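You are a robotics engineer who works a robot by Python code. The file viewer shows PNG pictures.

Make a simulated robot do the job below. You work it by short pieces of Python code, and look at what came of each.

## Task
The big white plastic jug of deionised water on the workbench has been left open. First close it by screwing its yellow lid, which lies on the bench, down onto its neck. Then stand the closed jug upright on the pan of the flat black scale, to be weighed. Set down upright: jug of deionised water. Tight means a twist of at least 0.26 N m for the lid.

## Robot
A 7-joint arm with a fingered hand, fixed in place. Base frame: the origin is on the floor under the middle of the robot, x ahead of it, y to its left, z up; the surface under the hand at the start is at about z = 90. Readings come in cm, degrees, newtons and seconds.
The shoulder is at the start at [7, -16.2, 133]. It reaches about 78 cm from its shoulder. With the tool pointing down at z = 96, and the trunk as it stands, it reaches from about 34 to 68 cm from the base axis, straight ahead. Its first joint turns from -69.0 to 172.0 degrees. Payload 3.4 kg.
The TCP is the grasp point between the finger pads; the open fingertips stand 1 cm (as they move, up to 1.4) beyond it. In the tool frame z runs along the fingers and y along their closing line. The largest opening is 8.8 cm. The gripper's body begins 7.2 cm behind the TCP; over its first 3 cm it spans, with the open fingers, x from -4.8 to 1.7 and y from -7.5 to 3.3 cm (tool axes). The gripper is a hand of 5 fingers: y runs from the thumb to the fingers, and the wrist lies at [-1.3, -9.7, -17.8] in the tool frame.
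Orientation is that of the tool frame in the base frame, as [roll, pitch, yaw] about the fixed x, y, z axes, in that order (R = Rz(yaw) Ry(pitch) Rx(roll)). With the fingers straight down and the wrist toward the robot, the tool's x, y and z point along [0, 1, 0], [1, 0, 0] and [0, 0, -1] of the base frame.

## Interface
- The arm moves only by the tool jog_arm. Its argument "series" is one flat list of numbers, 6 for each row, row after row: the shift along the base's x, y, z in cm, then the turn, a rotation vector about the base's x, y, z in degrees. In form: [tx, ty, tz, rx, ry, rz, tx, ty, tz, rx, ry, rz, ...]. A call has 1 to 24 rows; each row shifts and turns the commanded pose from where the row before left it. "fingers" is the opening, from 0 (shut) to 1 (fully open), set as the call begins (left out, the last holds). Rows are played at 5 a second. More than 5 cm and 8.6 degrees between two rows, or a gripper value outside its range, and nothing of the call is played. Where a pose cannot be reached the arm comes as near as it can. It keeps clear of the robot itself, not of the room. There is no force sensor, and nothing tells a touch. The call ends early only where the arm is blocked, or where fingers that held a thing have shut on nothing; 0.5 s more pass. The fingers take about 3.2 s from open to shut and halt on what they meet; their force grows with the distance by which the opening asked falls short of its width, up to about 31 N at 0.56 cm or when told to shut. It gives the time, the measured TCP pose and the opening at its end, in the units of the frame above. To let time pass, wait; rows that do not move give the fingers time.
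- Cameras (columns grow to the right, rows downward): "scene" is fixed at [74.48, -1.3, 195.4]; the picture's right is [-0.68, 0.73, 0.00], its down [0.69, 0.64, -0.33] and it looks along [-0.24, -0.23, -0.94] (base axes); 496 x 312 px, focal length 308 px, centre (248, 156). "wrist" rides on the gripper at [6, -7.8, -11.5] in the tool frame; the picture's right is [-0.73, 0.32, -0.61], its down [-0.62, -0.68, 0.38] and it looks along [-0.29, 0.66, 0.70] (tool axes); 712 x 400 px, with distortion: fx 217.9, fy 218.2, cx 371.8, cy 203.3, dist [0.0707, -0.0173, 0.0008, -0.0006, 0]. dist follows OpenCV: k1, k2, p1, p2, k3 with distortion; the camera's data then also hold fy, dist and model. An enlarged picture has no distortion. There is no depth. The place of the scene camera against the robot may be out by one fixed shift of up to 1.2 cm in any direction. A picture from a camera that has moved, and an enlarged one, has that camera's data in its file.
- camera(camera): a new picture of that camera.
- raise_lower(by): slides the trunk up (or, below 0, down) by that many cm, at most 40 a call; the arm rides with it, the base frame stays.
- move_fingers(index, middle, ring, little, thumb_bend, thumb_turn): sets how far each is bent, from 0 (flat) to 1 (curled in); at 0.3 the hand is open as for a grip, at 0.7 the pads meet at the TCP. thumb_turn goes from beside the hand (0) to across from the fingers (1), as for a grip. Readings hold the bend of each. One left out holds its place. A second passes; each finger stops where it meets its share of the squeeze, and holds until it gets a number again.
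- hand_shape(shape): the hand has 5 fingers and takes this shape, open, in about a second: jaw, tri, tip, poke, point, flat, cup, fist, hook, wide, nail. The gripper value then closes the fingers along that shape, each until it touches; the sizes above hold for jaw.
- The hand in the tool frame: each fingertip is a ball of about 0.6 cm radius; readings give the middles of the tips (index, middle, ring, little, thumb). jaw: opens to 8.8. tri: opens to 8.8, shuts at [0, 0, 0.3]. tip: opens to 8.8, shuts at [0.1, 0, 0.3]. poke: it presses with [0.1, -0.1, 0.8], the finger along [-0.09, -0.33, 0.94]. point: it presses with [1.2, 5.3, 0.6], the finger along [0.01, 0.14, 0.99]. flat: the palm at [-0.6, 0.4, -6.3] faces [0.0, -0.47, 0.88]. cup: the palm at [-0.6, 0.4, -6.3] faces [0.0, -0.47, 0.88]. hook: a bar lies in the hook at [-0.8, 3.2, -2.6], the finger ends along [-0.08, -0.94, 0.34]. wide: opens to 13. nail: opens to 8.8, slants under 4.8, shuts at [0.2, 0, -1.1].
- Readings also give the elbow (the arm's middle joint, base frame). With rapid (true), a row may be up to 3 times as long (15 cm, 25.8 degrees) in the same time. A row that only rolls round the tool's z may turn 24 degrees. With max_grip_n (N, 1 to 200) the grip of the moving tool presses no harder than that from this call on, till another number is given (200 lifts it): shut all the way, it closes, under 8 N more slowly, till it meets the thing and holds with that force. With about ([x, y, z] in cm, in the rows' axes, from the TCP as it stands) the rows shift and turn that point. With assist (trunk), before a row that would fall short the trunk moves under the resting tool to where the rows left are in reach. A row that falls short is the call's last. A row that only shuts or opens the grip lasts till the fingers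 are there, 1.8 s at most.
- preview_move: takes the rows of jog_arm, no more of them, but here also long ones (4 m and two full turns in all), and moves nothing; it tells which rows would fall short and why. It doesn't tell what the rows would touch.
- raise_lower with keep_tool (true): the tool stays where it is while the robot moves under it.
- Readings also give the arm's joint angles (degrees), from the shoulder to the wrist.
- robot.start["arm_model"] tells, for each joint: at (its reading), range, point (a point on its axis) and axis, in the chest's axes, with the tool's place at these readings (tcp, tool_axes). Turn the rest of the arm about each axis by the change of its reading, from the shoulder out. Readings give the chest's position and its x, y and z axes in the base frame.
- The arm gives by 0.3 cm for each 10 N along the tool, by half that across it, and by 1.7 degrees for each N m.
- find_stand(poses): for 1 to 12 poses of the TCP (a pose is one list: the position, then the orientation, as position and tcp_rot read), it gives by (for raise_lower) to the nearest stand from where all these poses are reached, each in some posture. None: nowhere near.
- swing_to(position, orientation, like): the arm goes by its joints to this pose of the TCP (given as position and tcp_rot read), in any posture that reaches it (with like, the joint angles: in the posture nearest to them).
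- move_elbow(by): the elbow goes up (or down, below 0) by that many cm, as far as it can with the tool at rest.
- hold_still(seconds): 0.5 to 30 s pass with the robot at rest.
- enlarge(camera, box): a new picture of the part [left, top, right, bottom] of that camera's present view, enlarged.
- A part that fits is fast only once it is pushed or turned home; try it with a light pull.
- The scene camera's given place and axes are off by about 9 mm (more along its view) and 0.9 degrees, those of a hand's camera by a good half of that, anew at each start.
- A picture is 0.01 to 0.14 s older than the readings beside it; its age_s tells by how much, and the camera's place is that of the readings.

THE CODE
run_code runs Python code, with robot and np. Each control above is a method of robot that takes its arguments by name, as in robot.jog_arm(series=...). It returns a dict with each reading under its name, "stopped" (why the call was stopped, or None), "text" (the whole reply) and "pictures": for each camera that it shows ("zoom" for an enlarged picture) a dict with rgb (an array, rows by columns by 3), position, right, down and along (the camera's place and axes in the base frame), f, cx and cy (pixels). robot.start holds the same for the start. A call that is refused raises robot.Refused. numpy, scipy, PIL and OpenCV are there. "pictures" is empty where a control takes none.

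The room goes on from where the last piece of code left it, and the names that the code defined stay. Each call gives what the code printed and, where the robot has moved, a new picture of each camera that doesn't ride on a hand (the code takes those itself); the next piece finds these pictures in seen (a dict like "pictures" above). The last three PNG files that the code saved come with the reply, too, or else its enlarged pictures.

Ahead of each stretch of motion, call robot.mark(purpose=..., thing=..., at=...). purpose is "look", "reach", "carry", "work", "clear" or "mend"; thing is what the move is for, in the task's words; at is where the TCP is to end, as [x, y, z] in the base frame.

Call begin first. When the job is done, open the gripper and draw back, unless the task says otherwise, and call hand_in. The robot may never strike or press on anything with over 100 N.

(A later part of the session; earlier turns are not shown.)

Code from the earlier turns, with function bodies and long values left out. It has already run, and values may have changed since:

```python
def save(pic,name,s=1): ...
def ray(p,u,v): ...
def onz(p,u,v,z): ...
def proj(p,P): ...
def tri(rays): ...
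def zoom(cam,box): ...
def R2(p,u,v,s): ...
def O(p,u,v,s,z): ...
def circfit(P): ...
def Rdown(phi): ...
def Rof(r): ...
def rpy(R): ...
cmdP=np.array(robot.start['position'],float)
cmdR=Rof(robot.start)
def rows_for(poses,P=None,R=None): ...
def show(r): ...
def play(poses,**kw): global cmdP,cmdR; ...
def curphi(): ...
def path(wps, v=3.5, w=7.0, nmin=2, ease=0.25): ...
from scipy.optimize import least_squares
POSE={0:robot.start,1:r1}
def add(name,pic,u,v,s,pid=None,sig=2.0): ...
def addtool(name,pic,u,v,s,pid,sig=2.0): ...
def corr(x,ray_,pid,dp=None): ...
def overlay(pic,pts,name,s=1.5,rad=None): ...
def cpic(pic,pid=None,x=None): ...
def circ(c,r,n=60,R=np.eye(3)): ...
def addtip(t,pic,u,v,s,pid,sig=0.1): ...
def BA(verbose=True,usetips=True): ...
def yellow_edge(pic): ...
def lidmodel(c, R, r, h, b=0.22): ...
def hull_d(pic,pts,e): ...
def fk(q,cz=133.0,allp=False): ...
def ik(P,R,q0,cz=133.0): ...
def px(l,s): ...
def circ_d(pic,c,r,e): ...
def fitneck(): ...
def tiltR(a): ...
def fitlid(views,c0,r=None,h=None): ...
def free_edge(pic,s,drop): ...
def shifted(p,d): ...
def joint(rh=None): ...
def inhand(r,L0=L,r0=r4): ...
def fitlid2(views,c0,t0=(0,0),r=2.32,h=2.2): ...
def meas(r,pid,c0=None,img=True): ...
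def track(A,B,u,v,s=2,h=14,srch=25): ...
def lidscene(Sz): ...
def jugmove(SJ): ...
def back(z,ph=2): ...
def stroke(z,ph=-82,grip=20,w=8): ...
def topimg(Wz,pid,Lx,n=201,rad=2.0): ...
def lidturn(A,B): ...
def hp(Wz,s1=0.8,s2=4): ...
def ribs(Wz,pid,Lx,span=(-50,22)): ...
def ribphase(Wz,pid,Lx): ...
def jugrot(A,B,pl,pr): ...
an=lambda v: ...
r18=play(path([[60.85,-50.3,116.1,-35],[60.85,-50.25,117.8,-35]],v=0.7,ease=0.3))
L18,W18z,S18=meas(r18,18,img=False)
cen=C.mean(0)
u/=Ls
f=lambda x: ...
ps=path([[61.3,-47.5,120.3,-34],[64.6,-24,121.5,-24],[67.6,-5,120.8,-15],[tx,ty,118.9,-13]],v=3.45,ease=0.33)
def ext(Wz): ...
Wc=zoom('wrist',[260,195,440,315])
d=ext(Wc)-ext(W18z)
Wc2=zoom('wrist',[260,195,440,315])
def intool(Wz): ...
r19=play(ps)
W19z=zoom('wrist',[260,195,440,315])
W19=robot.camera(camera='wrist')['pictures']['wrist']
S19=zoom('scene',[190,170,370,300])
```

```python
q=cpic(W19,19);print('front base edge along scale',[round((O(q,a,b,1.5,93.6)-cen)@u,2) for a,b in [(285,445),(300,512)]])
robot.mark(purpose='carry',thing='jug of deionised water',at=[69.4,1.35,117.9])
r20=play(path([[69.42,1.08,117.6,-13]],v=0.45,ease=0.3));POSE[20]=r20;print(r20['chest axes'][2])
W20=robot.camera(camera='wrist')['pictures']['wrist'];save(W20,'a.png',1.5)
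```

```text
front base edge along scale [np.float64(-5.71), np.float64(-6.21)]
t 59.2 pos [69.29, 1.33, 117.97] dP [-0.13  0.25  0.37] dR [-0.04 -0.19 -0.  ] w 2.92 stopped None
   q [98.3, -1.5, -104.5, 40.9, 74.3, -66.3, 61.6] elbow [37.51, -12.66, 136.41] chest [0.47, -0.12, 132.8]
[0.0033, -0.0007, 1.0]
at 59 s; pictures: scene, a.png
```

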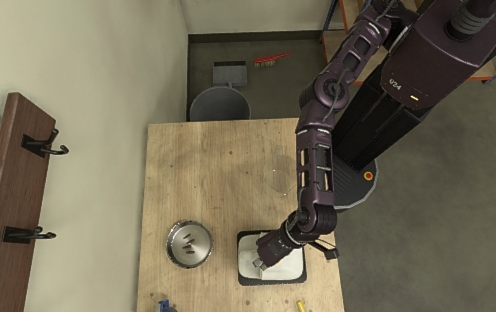

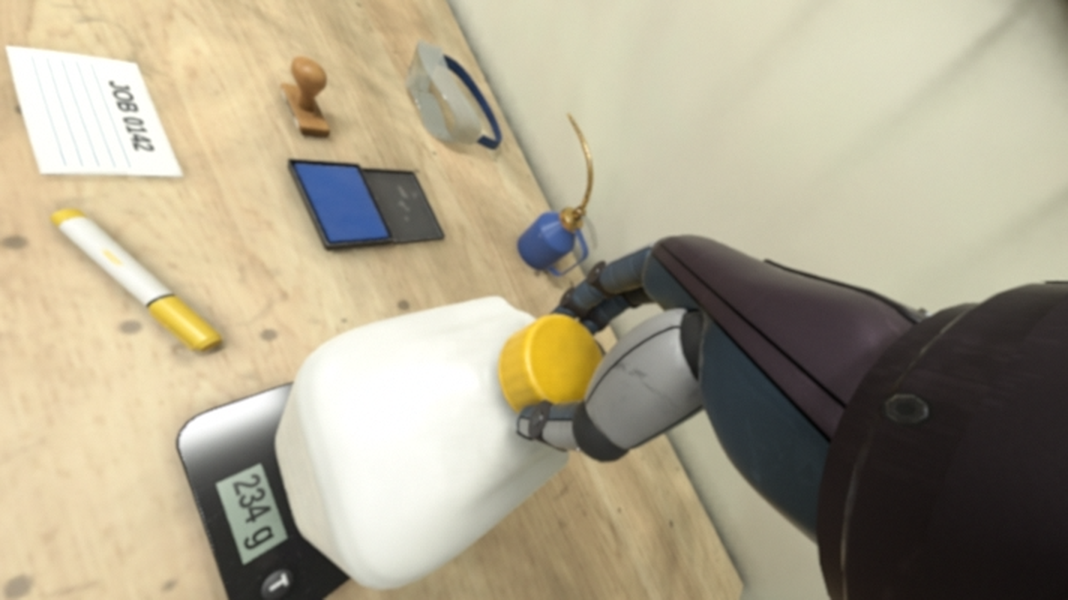

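```python
r21=play(path([[69.45,1.08,117.15,-13]],v=0.25));POSE[21]=r21;print(r21['chest axes'][2])
W21=robot.camera(camera='wrist')['pictures']['wrist'];save(W21,'a.png',1.5)
```

```text
t 60.0 pos [69.29, 1.42, 117.88] dP [-0.16  0.34  0.73] dR [-0.07 -0.29 -0.  ] w 2.93 stopped None
   q [96.4, -1.6, -100.1, 39.6, 70.2, -67.6, 60.3] elbow [37.61, -12.55, 135.95] chest [0.17, -0.03, 132.84]
[0.0014, -0.0003, 1.0]
at 60 s; pictures: scene, a.png
```

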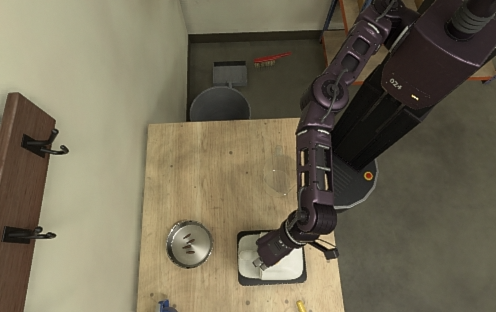

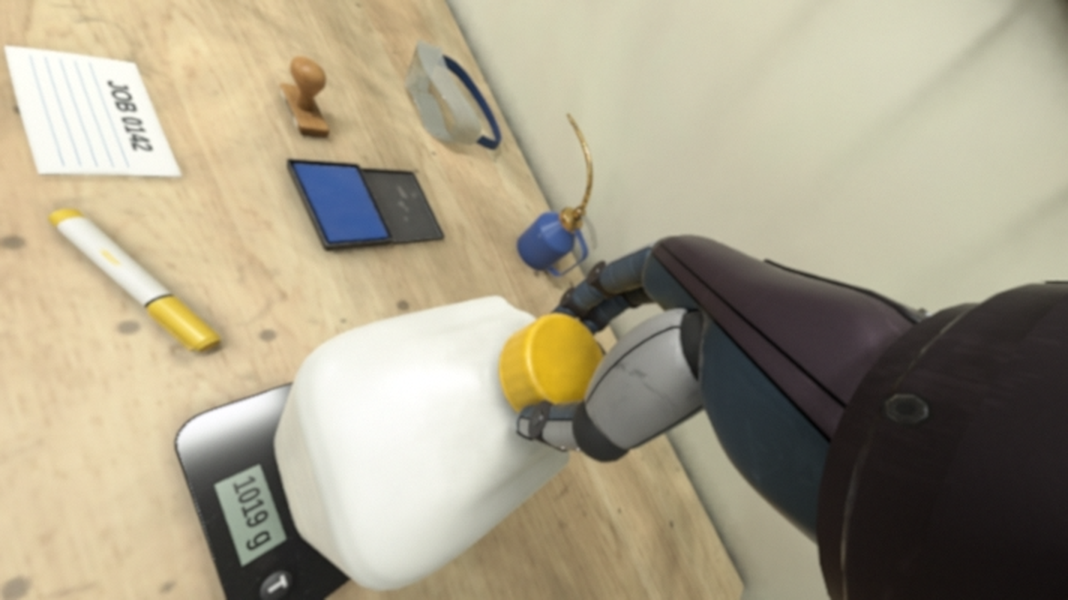

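```python
robot.mark(purpose='clear',thing='jug of deionised water',at=[54,-3,133])
r22=play([(cmdP+[0,0,dz],cmdR) for dz in (0.1,0.25,0.4,0.5)],fingers=1.0)
if r22['gripper_width']>5.2:
    r23=play(path([[69.2,1.0,122.5,-13],[64,-0.5,129,-12],[54,-3,133,-10]],v=3.2,ease=0.3));POSE[23]=r23
    W23=robot.camera(camera='wrist')['pictures']['wrist'];save(W23,'a.png',1.5)
    S23=zoom('scene',[200,205,350,305]);save(S23,'b.png',2)
    S23b=zoom('scene',[120,90,360,312]);save(S23b,'c.png',2)
```

```text
t 63.9 pos [69.54, 1.39, 117.79] dP [0.09 0.31 0.14] dR [-0.02 -0.1   0.1 ] w 8.24 stopped None
   q [96.0, -2.4, -99.6, 37.8, 70.2, -67.4, 59.1] elbow [37.74, -11.99, 135.72] chest [0.19, -0.06, 132.84]
t 67.2 pos [54.03, -2.94, 133.2] dP [0.03 0.06 0.2 ] dR [-0.05 -0.3  -0.3 ] w 8.24 stopped None
   q [136.5, 18.1, -120.1, 93.1, 96.4, -68.7, 79.6] elbow [29.09, -23.15, 153.78] chest [0.17, -0.16, 133.11]
at 67 s; pictures: scene, a.png, b.png, c.png
```

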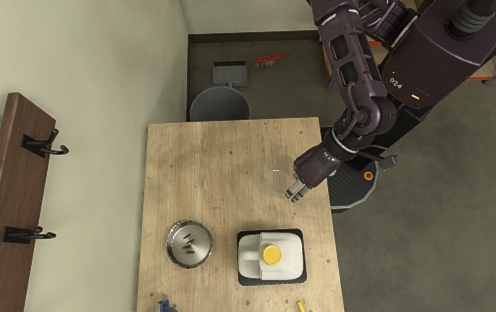

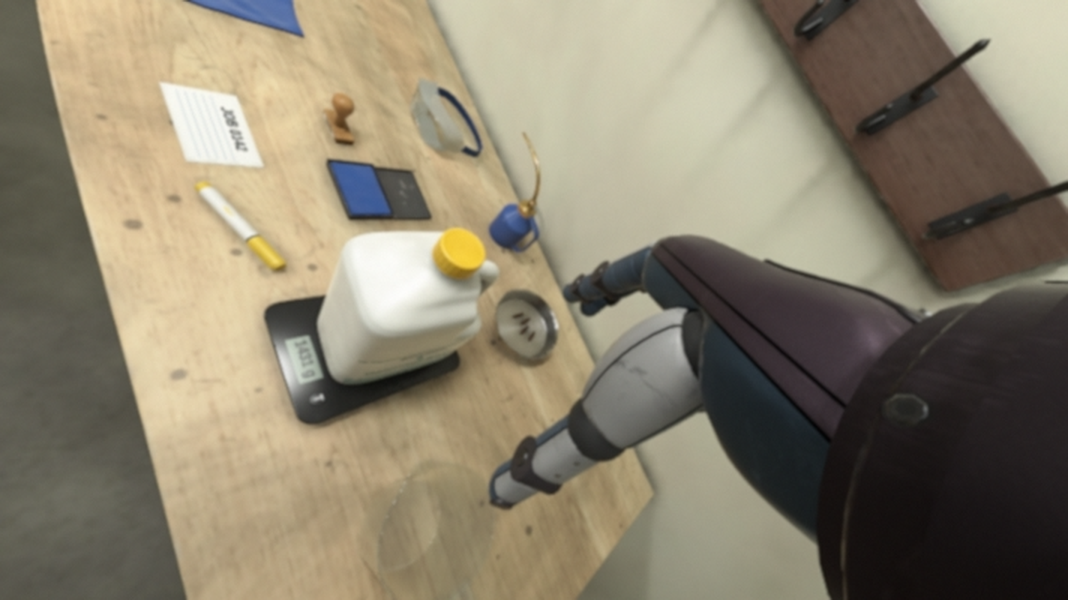

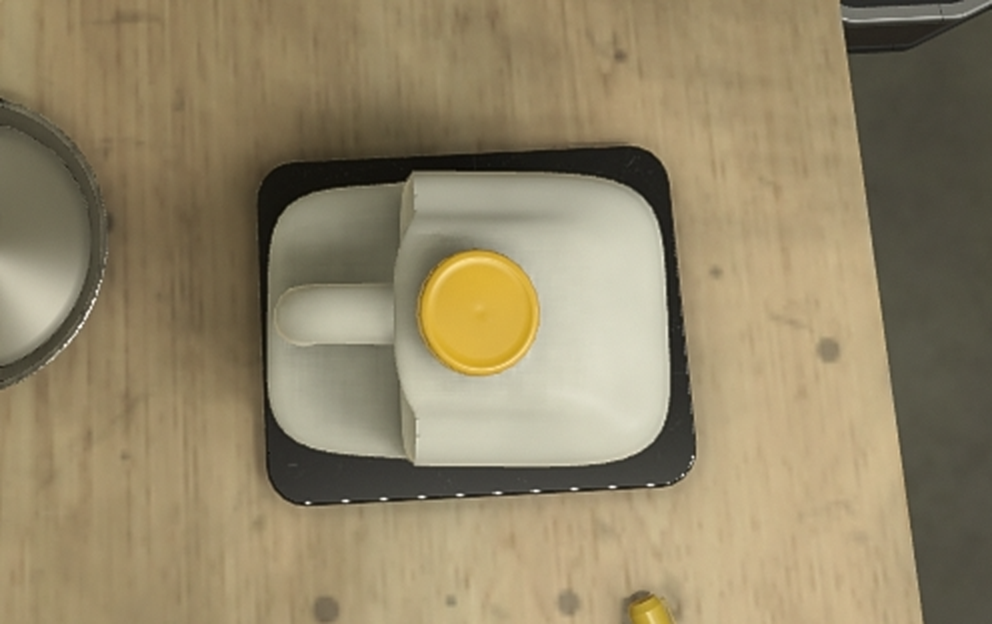

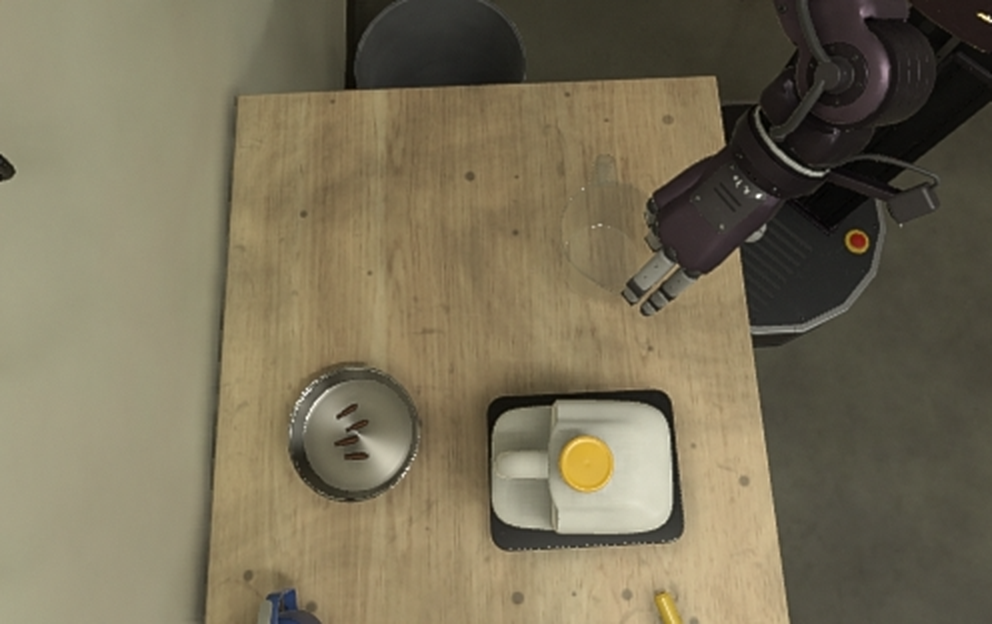

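```python
Wf=zoom('wrist',[140,140,400,290]);save(Wf,'a.png',1.5)
Sf=zoom('scene',[245,235,300,272])
Lf=fitlid2([(cpic(Sf),yellow_edge(Sf)[::4])]+[(cpic(z,23),yellow_edge(z)[::4]) for z in [zoom('wrist',[260,140,360,200])]],np.array([69.4,1.3,119]))
```

```text
top [ 69.29   1.33 119.22] tilt [0.54 2.41] bottom [ 69.2    1.35 117.03] med res 0.7
at 67 s; pictures: a.png
```

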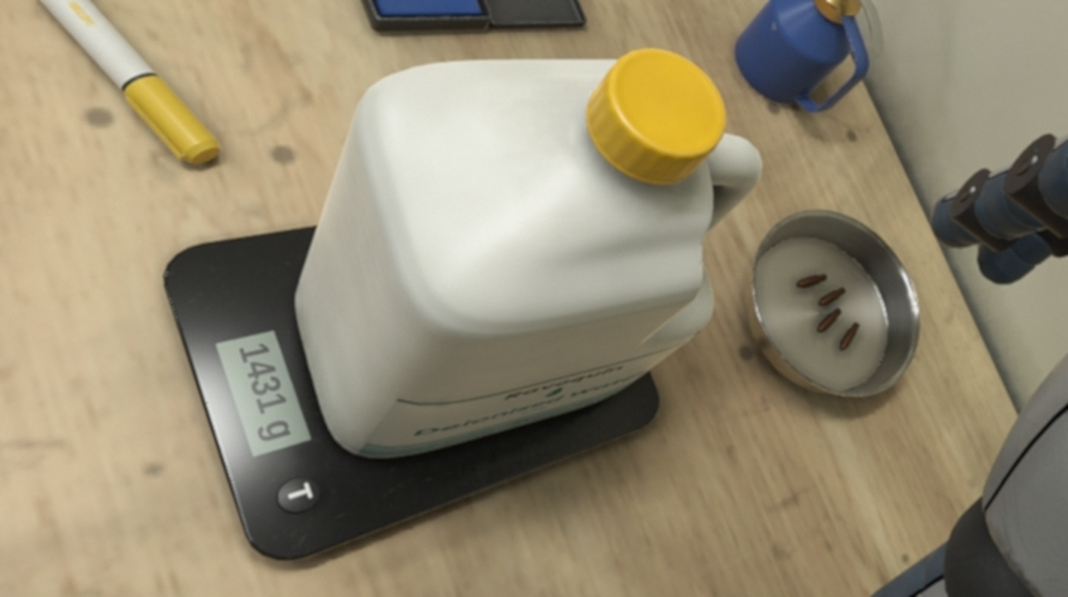

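Request:
hand_in()

```text
Handed in.
```

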